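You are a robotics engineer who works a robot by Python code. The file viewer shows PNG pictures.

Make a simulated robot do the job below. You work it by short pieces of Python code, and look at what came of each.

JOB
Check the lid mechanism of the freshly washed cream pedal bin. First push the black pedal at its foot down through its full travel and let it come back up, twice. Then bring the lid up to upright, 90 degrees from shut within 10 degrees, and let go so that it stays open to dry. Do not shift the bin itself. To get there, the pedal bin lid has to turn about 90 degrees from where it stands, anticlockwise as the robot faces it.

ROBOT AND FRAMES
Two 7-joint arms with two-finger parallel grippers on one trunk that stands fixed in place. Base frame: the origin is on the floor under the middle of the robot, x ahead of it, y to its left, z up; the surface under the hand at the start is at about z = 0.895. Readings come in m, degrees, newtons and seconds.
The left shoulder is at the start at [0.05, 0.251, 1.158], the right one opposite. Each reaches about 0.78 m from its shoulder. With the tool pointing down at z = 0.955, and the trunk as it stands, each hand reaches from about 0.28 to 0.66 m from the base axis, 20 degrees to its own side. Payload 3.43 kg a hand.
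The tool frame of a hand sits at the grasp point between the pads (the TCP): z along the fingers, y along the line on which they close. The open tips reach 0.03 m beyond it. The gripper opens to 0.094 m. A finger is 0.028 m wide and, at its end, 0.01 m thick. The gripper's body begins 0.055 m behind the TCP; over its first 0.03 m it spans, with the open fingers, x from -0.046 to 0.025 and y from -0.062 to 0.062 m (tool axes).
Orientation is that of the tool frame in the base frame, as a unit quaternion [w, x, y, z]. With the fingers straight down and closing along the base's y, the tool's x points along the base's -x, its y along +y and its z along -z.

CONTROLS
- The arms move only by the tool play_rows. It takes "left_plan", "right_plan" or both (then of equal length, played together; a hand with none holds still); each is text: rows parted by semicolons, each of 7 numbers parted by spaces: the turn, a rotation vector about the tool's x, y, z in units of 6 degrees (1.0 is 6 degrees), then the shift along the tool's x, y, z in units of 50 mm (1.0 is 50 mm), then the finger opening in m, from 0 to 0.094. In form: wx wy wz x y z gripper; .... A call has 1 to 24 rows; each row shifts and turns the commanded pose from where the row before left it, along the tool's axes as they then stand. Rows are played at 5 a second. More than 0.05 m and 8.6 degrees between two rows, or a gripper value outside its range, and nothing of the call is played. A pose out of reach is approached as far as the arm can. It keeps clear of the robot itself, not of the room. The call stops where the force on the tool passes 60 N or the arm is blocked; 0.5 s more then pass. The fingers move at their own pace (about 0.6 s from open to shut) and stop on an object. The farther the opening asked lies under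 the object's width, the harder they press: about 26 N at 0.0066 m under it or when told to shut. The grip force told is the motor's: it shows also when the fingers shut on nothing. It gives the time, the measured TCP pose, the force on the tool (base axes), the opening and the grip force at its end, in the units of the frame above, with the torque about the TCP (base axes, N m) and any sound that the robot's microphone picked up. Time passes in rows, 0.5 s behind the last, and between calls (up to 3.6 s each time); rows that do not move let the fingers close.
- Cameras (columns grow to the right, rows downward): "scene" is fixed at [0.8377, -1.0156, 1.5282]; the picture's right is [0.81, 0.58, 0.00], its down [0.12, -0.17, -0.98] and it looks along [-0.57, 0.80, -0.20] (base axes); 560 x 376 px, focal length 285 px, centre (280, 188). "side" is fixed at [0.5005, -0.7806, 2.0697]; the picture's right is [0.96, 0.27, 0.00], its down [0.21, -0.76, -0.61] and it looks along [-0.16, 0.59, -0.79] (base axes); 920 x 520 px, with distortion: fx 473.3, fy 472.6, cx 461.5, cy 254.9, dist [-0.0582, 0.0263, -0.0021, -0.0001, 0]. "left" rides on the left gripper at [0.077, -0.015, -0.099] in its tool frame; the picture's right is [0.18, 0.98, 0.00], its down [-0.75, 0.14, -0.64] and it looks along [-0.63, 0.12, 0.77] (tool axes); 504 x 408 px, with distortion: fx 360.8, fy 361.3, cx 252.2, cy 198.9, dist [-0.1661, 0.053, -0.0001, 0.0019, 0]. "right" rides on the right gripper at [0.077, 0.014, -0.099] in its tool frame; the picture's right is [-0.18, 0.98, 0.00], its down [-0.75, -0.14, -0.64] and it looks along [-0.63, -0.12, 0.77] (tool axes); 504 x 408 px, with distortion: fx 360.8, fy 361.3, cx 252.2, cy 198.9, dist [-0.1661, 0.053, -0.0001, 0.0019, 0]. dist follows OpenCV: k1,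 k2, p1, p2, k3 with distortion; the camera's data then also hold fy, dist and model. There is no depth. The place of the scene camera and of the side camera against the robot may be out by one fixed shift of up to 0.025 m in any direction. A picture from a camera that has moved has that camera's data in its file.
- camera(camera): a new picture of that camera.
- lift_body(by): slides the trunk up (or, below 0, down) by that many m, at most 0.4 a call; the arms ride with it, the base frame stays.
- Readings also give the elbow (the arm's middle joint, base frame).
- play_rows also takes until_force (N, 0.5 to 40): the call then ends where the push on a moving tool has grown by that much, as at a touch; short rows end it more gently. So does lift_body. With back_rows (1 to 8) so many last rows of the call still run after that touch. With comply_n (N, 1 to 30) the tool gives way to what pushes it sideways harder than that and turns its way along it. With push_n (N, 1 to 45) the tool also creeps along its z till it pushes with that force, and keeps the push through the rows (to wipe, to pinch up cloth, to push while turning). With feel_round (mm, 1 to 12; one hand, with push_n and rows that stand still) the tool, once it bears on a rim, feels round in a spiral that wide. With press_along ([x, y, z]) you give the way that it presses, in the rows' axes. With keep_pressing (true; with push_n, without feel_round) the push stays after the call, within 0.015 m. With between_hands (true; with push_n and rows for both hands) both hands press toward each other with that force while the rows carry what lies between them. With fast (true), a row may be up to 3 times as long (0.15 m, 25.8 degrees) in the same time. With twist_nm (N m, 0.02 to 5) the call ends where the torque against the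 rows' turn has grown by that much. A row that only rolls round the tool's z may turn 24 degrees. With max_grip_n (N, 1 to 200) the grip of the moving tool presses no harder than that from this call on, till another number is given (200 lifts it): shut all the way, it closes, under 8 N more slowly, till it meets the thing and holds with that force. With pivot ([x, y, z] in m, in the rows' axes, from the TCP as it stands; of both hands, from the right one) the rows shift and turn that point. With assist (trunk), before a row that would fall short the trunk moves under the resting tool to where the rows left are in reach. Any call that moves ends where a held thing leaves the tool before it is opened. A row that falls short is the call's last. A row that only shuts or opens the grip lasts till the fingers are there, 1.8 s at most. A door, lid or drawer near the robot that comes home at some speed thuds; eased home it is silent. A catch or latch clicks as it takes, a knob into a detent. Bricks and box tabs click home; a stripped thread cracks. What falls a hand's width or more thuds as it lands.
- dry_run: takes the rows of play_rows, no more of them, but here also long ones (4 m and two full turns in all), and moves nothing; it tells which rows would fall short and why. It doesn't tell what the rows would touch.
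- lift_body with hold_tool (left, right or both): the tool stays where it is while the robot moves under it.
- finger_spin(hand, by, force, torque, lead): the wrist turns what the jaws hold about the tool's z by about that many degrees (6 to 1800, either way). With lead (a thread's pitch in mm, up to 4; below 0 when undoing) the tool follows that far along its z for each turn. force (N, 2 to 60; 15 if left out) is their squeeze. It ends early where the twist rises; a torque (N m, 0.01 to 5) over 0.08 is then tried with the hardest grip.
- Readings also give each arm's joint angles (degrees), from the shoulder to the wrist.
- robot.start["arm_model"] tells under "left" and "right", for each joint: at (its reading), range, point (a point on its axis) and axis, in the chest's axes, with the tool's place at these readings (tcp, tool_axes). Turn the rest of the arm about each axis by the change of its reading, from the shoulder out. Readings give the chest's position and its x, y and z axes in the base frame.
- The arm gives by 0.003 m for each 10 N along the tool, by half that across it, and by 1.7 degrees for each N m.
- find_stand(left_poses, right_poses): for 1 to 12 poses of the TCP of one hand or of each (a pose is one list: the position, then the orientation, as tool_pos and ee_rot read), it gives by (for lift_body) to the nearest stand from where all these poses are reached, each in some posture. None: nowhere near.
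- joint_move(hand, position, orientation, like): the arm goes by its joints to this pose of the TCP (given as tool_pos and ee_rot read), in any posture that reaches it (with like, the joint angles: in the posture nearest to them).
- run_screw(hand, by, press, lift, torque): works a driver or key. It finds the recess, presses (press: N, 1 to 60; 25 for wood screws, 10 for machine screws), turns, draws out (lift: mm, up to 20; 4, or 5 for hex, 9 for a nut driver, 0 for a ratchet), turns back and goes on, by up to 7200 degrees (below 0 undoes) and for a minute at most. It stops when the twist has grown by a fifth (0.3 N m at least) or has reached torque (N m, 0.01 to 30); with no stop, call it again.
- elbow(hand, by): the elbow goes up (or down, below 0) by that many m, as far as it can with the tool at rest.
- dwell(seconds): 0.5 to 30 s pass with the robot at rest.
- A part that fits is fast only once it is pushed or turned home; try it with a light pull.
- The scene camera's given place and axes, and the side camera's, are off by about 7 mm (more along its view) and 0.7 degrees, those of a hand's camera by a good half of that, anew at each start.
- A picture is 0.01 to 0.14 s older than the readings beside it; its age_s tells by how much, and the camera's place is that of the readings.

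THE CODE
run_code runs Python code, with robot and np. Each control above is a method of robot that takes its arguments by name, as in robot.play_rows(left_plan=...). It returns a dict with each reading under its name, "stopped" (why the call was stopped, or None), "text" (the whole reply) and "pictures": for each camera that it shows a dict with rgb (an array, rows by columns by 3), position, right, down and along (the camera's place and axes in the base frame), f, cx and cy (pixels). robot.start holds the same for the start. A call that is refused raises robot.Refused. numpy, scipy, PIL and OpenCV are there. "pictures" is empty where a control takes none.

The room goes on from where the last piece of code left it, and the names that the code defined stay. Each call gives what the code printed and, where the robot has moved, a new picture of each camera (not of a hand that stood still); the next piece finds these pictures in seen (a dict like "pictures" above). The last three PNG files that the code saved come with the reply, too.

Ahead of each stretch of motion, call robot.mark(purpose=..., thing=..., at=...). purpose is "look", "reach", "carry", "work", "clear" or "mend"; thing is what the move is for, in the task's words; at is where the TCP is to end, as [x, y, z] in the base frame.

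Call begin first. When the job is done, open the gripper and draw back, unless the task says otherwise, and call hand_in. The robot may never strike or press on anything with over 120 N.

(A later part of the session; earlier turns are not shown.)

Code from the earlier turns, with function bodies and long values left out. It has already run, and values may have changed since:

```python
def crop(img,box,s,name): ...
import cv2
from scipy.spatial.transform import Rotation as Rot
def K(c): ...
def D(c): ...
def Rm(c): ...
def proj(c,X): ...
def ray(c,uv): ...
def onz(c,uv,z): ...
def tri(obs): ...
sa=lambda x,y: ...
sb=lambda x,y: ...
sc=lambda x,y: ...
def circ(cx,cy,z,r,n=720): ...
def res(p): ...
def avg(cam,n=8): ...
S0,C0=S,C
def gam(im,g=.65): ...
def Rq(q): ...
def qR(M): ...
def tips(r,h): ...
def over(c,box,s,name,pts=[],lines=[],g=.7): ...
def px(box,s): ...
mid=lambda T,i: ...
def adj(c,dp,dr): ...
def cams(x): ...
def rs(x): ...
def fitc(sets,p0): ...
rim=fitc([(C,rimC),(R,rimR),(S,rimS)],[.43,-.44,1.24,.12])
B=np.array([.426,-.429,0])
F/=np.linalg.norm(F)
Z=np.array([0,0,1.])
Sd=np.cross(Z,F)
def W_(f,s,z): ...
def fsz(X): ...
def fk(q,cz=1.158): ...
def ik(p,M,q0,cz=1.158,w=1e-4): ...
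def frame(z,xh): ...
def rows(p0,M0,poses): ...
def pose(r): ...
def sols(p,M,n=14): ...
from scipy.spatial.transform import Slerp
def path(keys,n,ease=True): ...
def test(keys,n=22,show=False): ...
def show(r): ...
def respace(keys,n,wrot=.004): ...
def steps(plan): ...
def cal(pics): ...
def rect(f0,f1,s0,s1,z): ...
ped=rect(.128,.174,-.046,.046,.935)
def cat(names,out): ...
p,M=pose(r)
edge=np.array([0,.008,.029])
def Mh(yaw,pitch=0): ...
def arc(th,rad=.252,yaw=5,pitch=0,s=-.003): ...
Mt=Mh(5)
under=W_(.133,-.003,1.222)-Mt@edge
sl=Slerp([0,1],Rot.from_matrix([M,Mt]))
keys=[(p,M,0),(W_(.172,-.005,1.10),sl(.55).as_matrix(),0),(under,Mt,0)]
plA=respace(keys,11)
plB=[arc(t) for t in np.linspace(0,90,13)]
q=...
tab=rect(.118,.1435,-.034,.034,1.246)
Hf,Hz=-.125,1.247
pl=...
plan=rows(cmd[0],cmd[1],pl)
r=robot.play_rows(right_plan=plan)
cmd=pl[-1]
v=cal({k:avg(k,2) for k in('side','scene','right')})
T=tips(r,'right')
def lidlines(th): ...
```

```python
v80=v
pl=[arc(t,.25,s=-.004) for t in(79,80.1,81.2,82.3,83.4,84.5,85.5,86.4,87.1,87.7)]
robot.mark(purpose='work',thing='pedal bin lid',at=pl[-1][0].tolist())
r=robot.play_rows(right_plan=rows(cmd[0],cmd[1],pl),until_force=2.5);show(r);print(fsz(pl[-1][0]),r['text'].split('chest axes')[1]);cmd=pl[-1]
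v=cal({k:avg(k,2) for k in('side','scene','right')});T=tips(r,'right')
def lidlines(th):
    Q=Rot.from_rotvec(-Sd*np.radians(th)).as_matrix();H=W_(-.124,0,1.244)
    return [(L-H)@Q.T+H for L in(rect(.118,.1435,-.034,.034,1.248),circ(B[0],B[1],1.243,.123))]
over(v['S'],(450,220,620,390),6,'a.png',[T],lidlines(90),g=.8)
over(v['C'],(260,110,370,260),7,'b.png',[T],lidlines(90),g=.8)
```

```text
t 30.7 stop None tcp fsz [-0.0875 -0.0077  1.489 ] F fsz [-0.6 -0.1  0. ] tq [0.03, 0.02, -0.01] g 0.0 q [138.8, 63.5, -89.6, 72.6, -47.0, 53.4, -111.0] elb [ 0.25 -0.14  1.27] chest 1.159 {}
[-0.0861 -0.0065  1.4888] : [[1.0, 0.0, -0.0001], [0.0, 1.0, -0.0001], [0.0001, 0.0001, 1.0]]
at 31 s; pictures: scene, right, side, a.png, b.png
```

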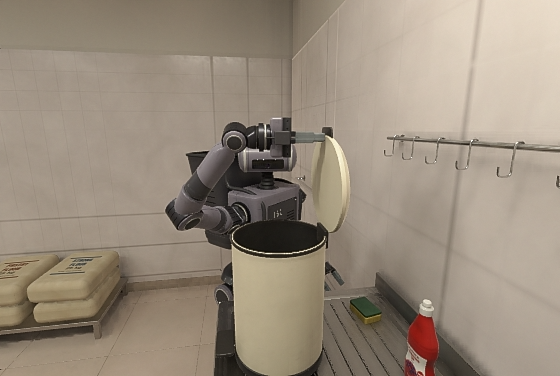

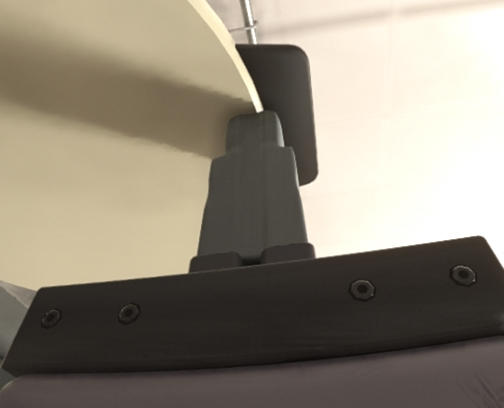

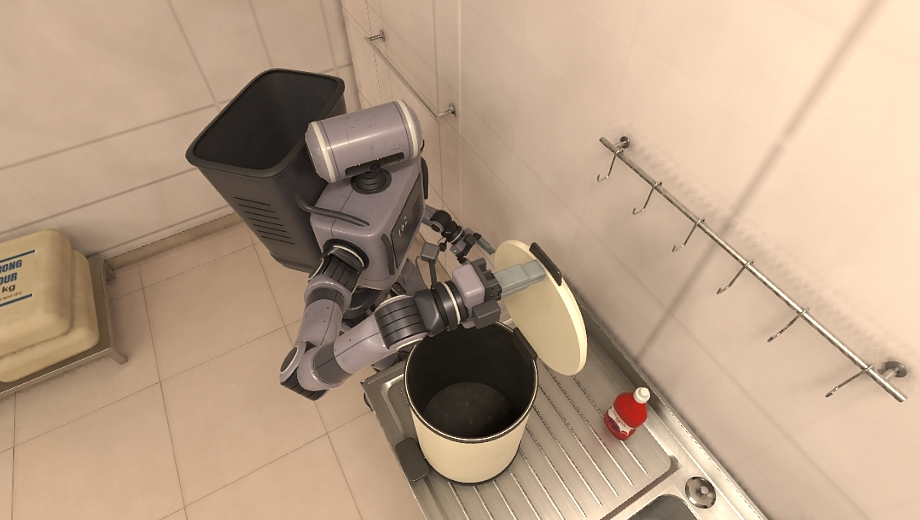

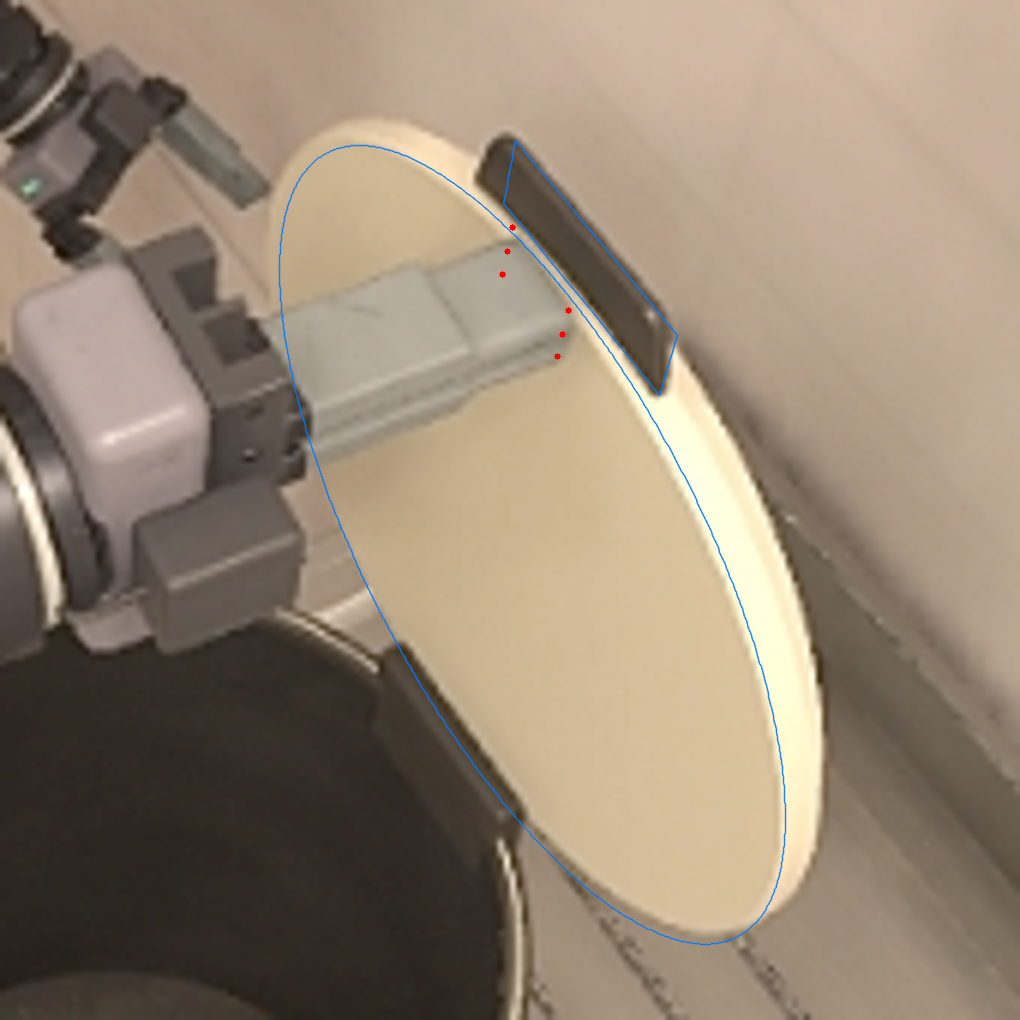

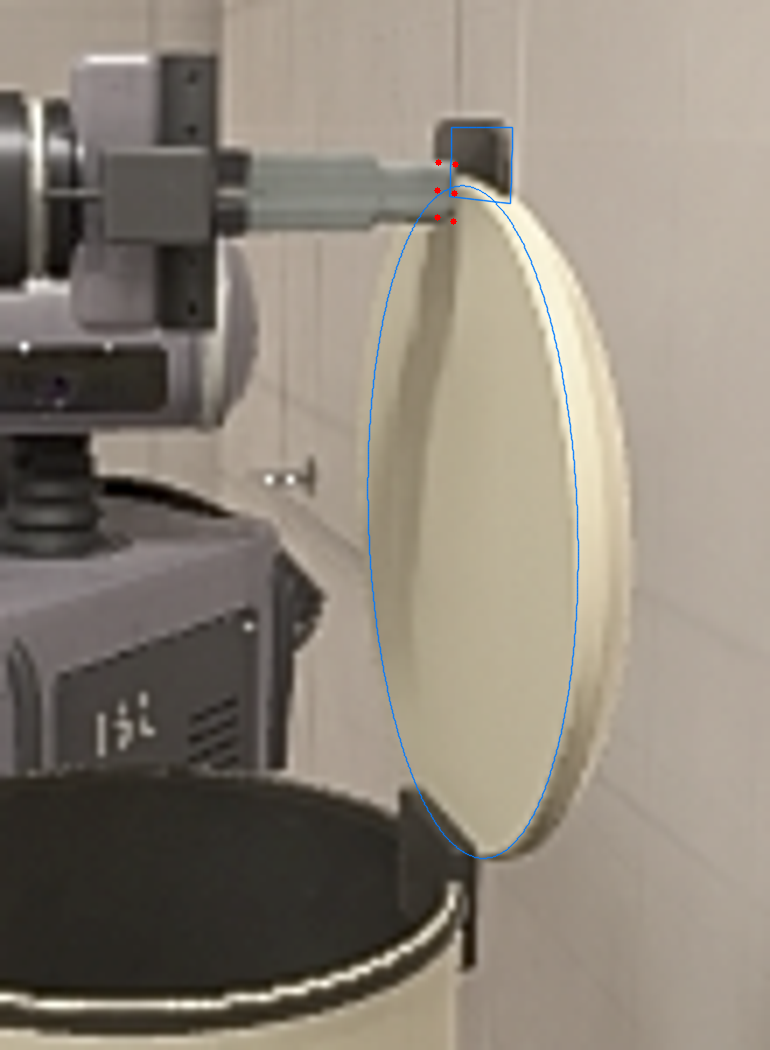

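```python
v89=v
pl=[(cmd[0]+d*F,cmd[1],0) for d in(.003,.009,.017,.025,.03)]
robot.mark(purpose='clear',thing='pedal bin lid',at=pl[-1][0].tolist())
r=robot.play_rows(right_plan=rows(cmd[0],cmd[1],pl));show(r);print(r['text'].split('chest axes')[1]);cmd=pl[-1]
v=cal({k:avg(k,2) for k in('side','scene','right')});T=tips(r,'right')
over(v['S'],(450,220,620,390),6,'a.png',[T],lidlines(90),g=.8)
over(v['C'],(260,110,370,260),7,'b.png',[T],lidlines(90),g=.8)
```

```text
t 32.2 stop None tcp fsz [-0.0582 -0.0076  1.4885] F fsz [ 0.  -0.3 -0.6] tq [0.01, -0.02, 0.0] g 0.0 q [140.1, 66.7, -88.3, 73.2, -47.0, 57.0, -111.3] elb [ 0.27 -0.14  1.26] chest 1.159 {}
: [[1.0, 0.0, 0.0], [0.0, 1.0, 0.0], [0.0, 0.0, 1.0]]
at 32 s; pictures: scene, right, side, a.png, b.png
```

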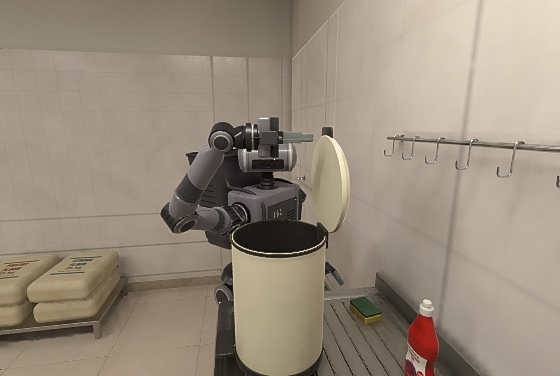

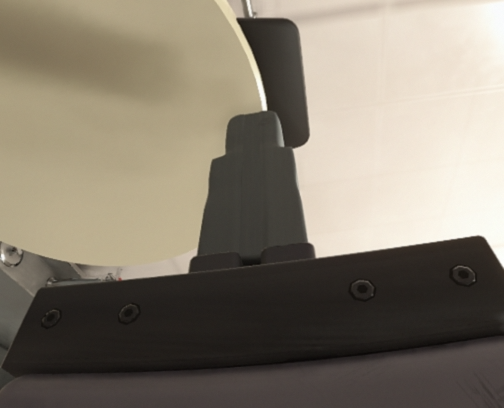

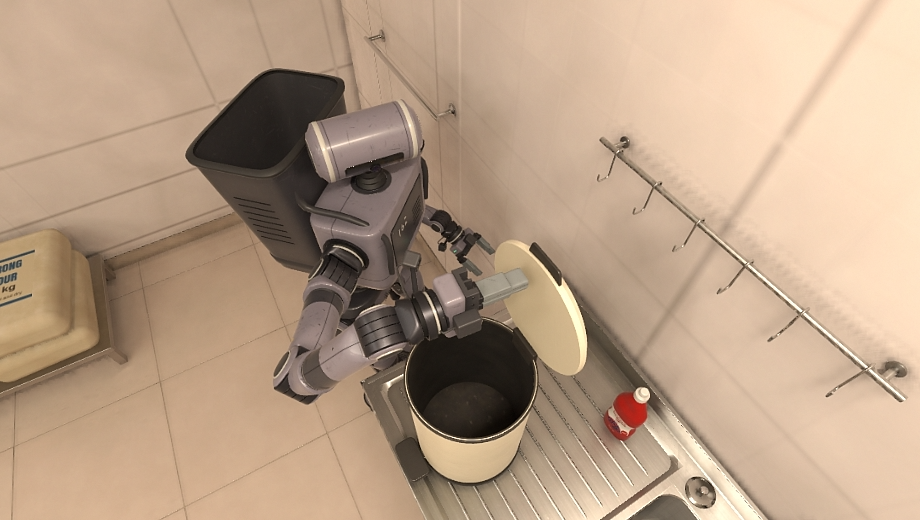

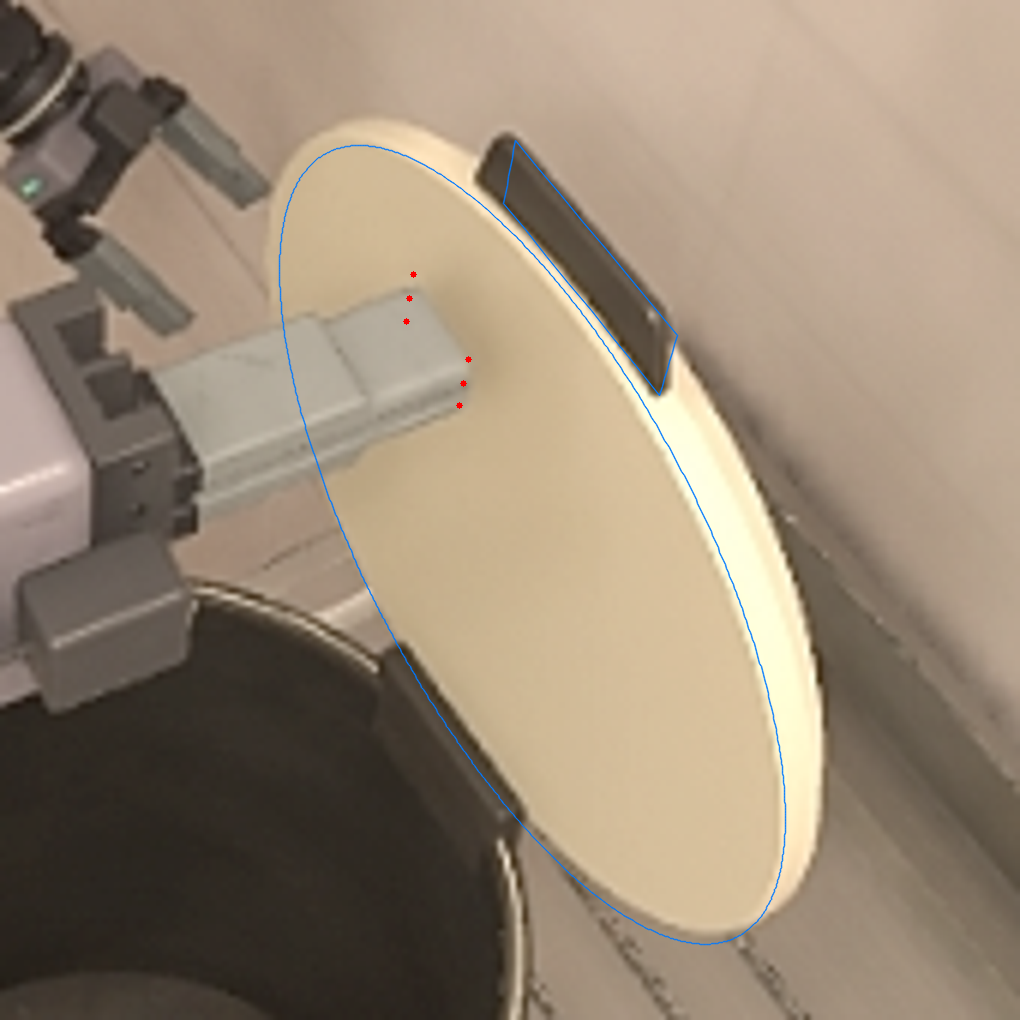

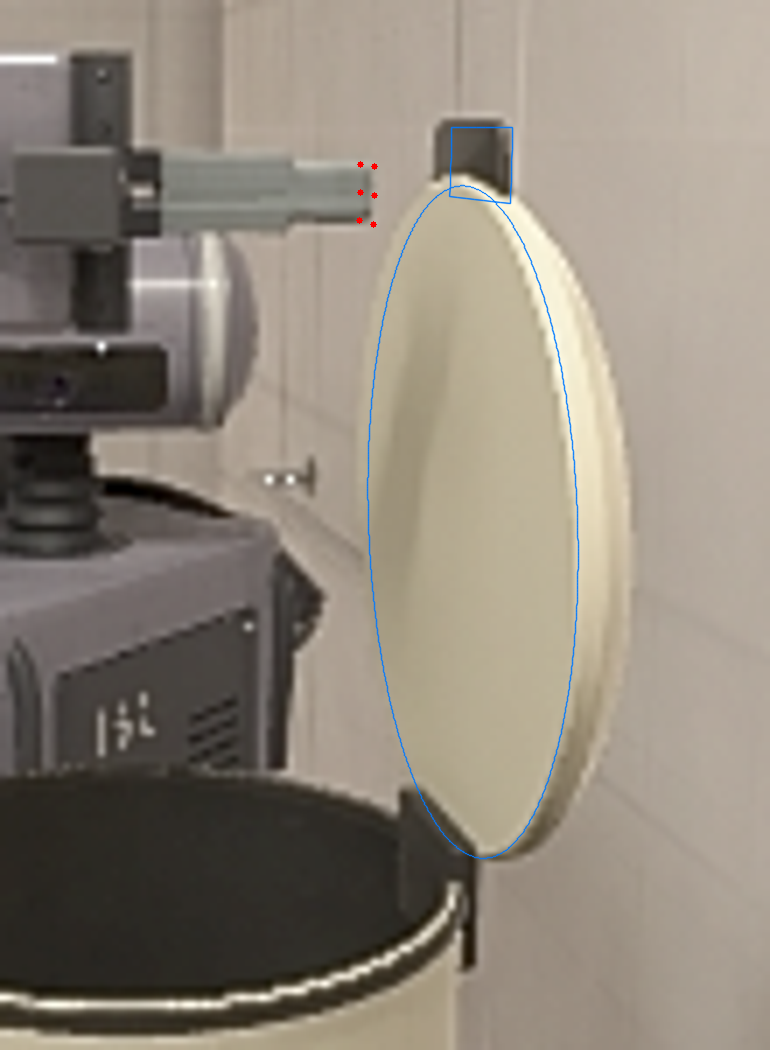

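```python
u=np.cumsum([.5,1,1,1,1,1,.5]);u/=u[-1]
pl=[(cmd[0]+t*(.20*F-.03*Sd-.03*Z),cmd[1],min(.094,.094*t*1.6)) for t in u]
plan=rows(cmd[0],cmd[1],pl);d=robot.dry_run(right_plan=plan)['text'];print(d)
robot.mark(purpose='clear',thing='pedal bin lid',at=pl[-1][0].tolist())
r=robot.play_rows(right_plan=plan);show(r)
r=robot.dwell(seconds=1.5);show(r)
v=cal({k:avg(k,4) for k in('side','scene')})
def shift(a,b,box):
    g=lambda im:cv2.cvtColor(im[box[1]:box[3],box[0]:box[2]],cv2.COLOR_RGB2GRAY).astype(np.float32)
    return cv2.findTransformECC(g(a),g(b),np.eye(2,3,dtype=np.float32),cv2.MOTION_TRANSLATION)[1][:,2]
print('lid drift px',shift(v89['S']['rgb'],v['S']['rgb'],(552,265,600,380)))
print('bin foot px',shift(S0['rgb'],v['S']['rgb'],(425,455,525,492)),'pedal px',shift(S0['rgb'],v['S']['rgb'],(388,436,424,486)))
over(v['C'],(200,110,370,376),4,'b.png',[],lidlines(90)+[circ(*rim),ped],g=.8)
```

```text
every row is in reach
t 34.1 stop None tcp fsz [ 0.1429 -0.0367  1.4578] F fsz [ 0.2 -0.8 -0.3] tq [-0.01, 0.02, -0.01] g 0.0935 q [148.9, 86.4, -76.6, 75.1, -48.5, 83.9, -110.2] elb [ 0.34 -0.17  1.19] chest 1.159 {}
t 35.6 stop None tcp fsz [ 0.1424 -0.0367  1.4579] F fsz [0.7 0.9 0.2] tq [0.0, 0.04, 0.03] g 0.0935 q [148.9, 86.4, -76.7, 75.1, -48.5, 83.9, -110.2] elb [ 0.34 -0.17  1.19] chest 1.159 {}
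lid drift px [ 0.0445 -0.0294]
bin foot px [-0.0245  0.0197] pedal px [0.0383 0.1826]
at 36 s; pictures: scene, right, side, b.png
```

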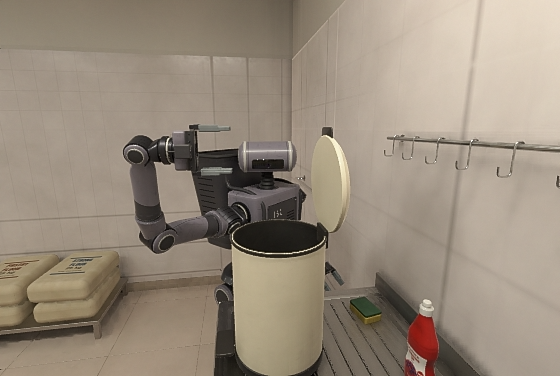

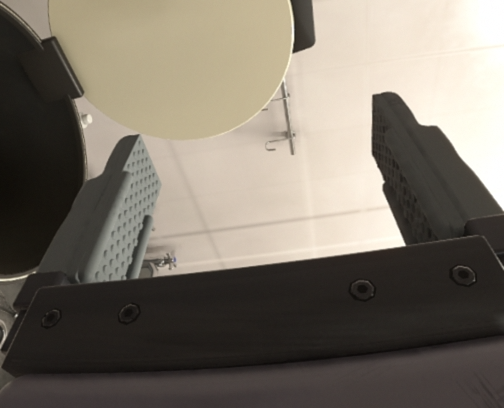

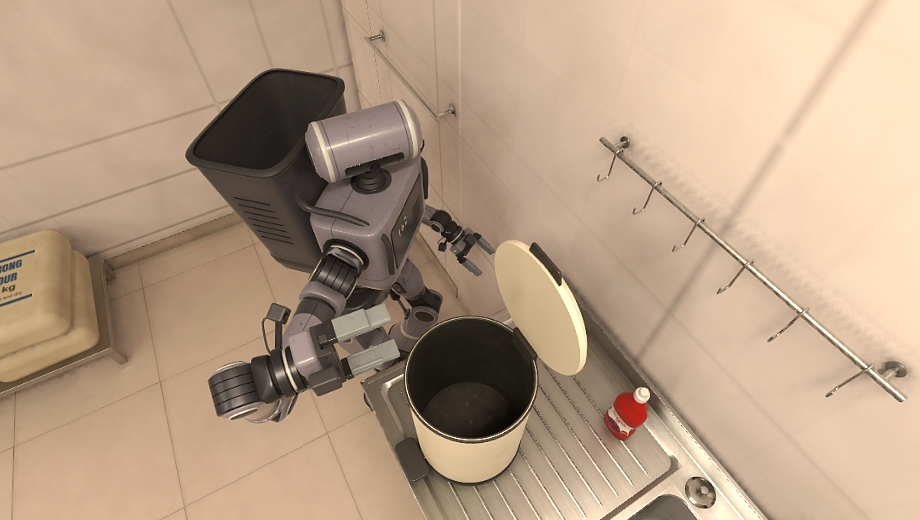

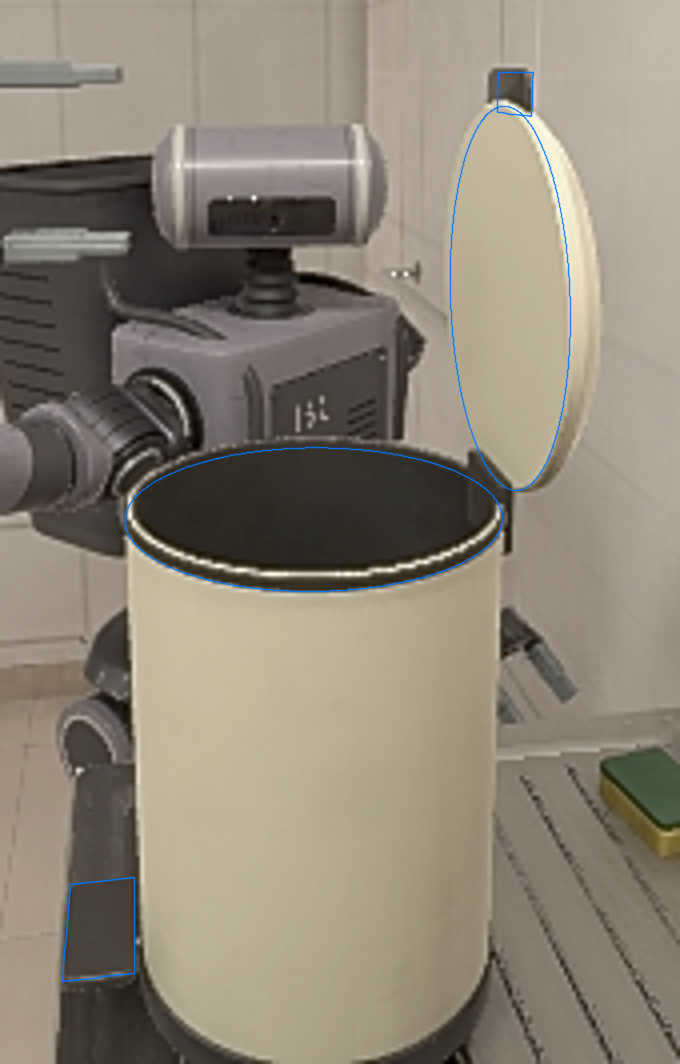

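Request:
hand_in()

```text
Handed in.
```

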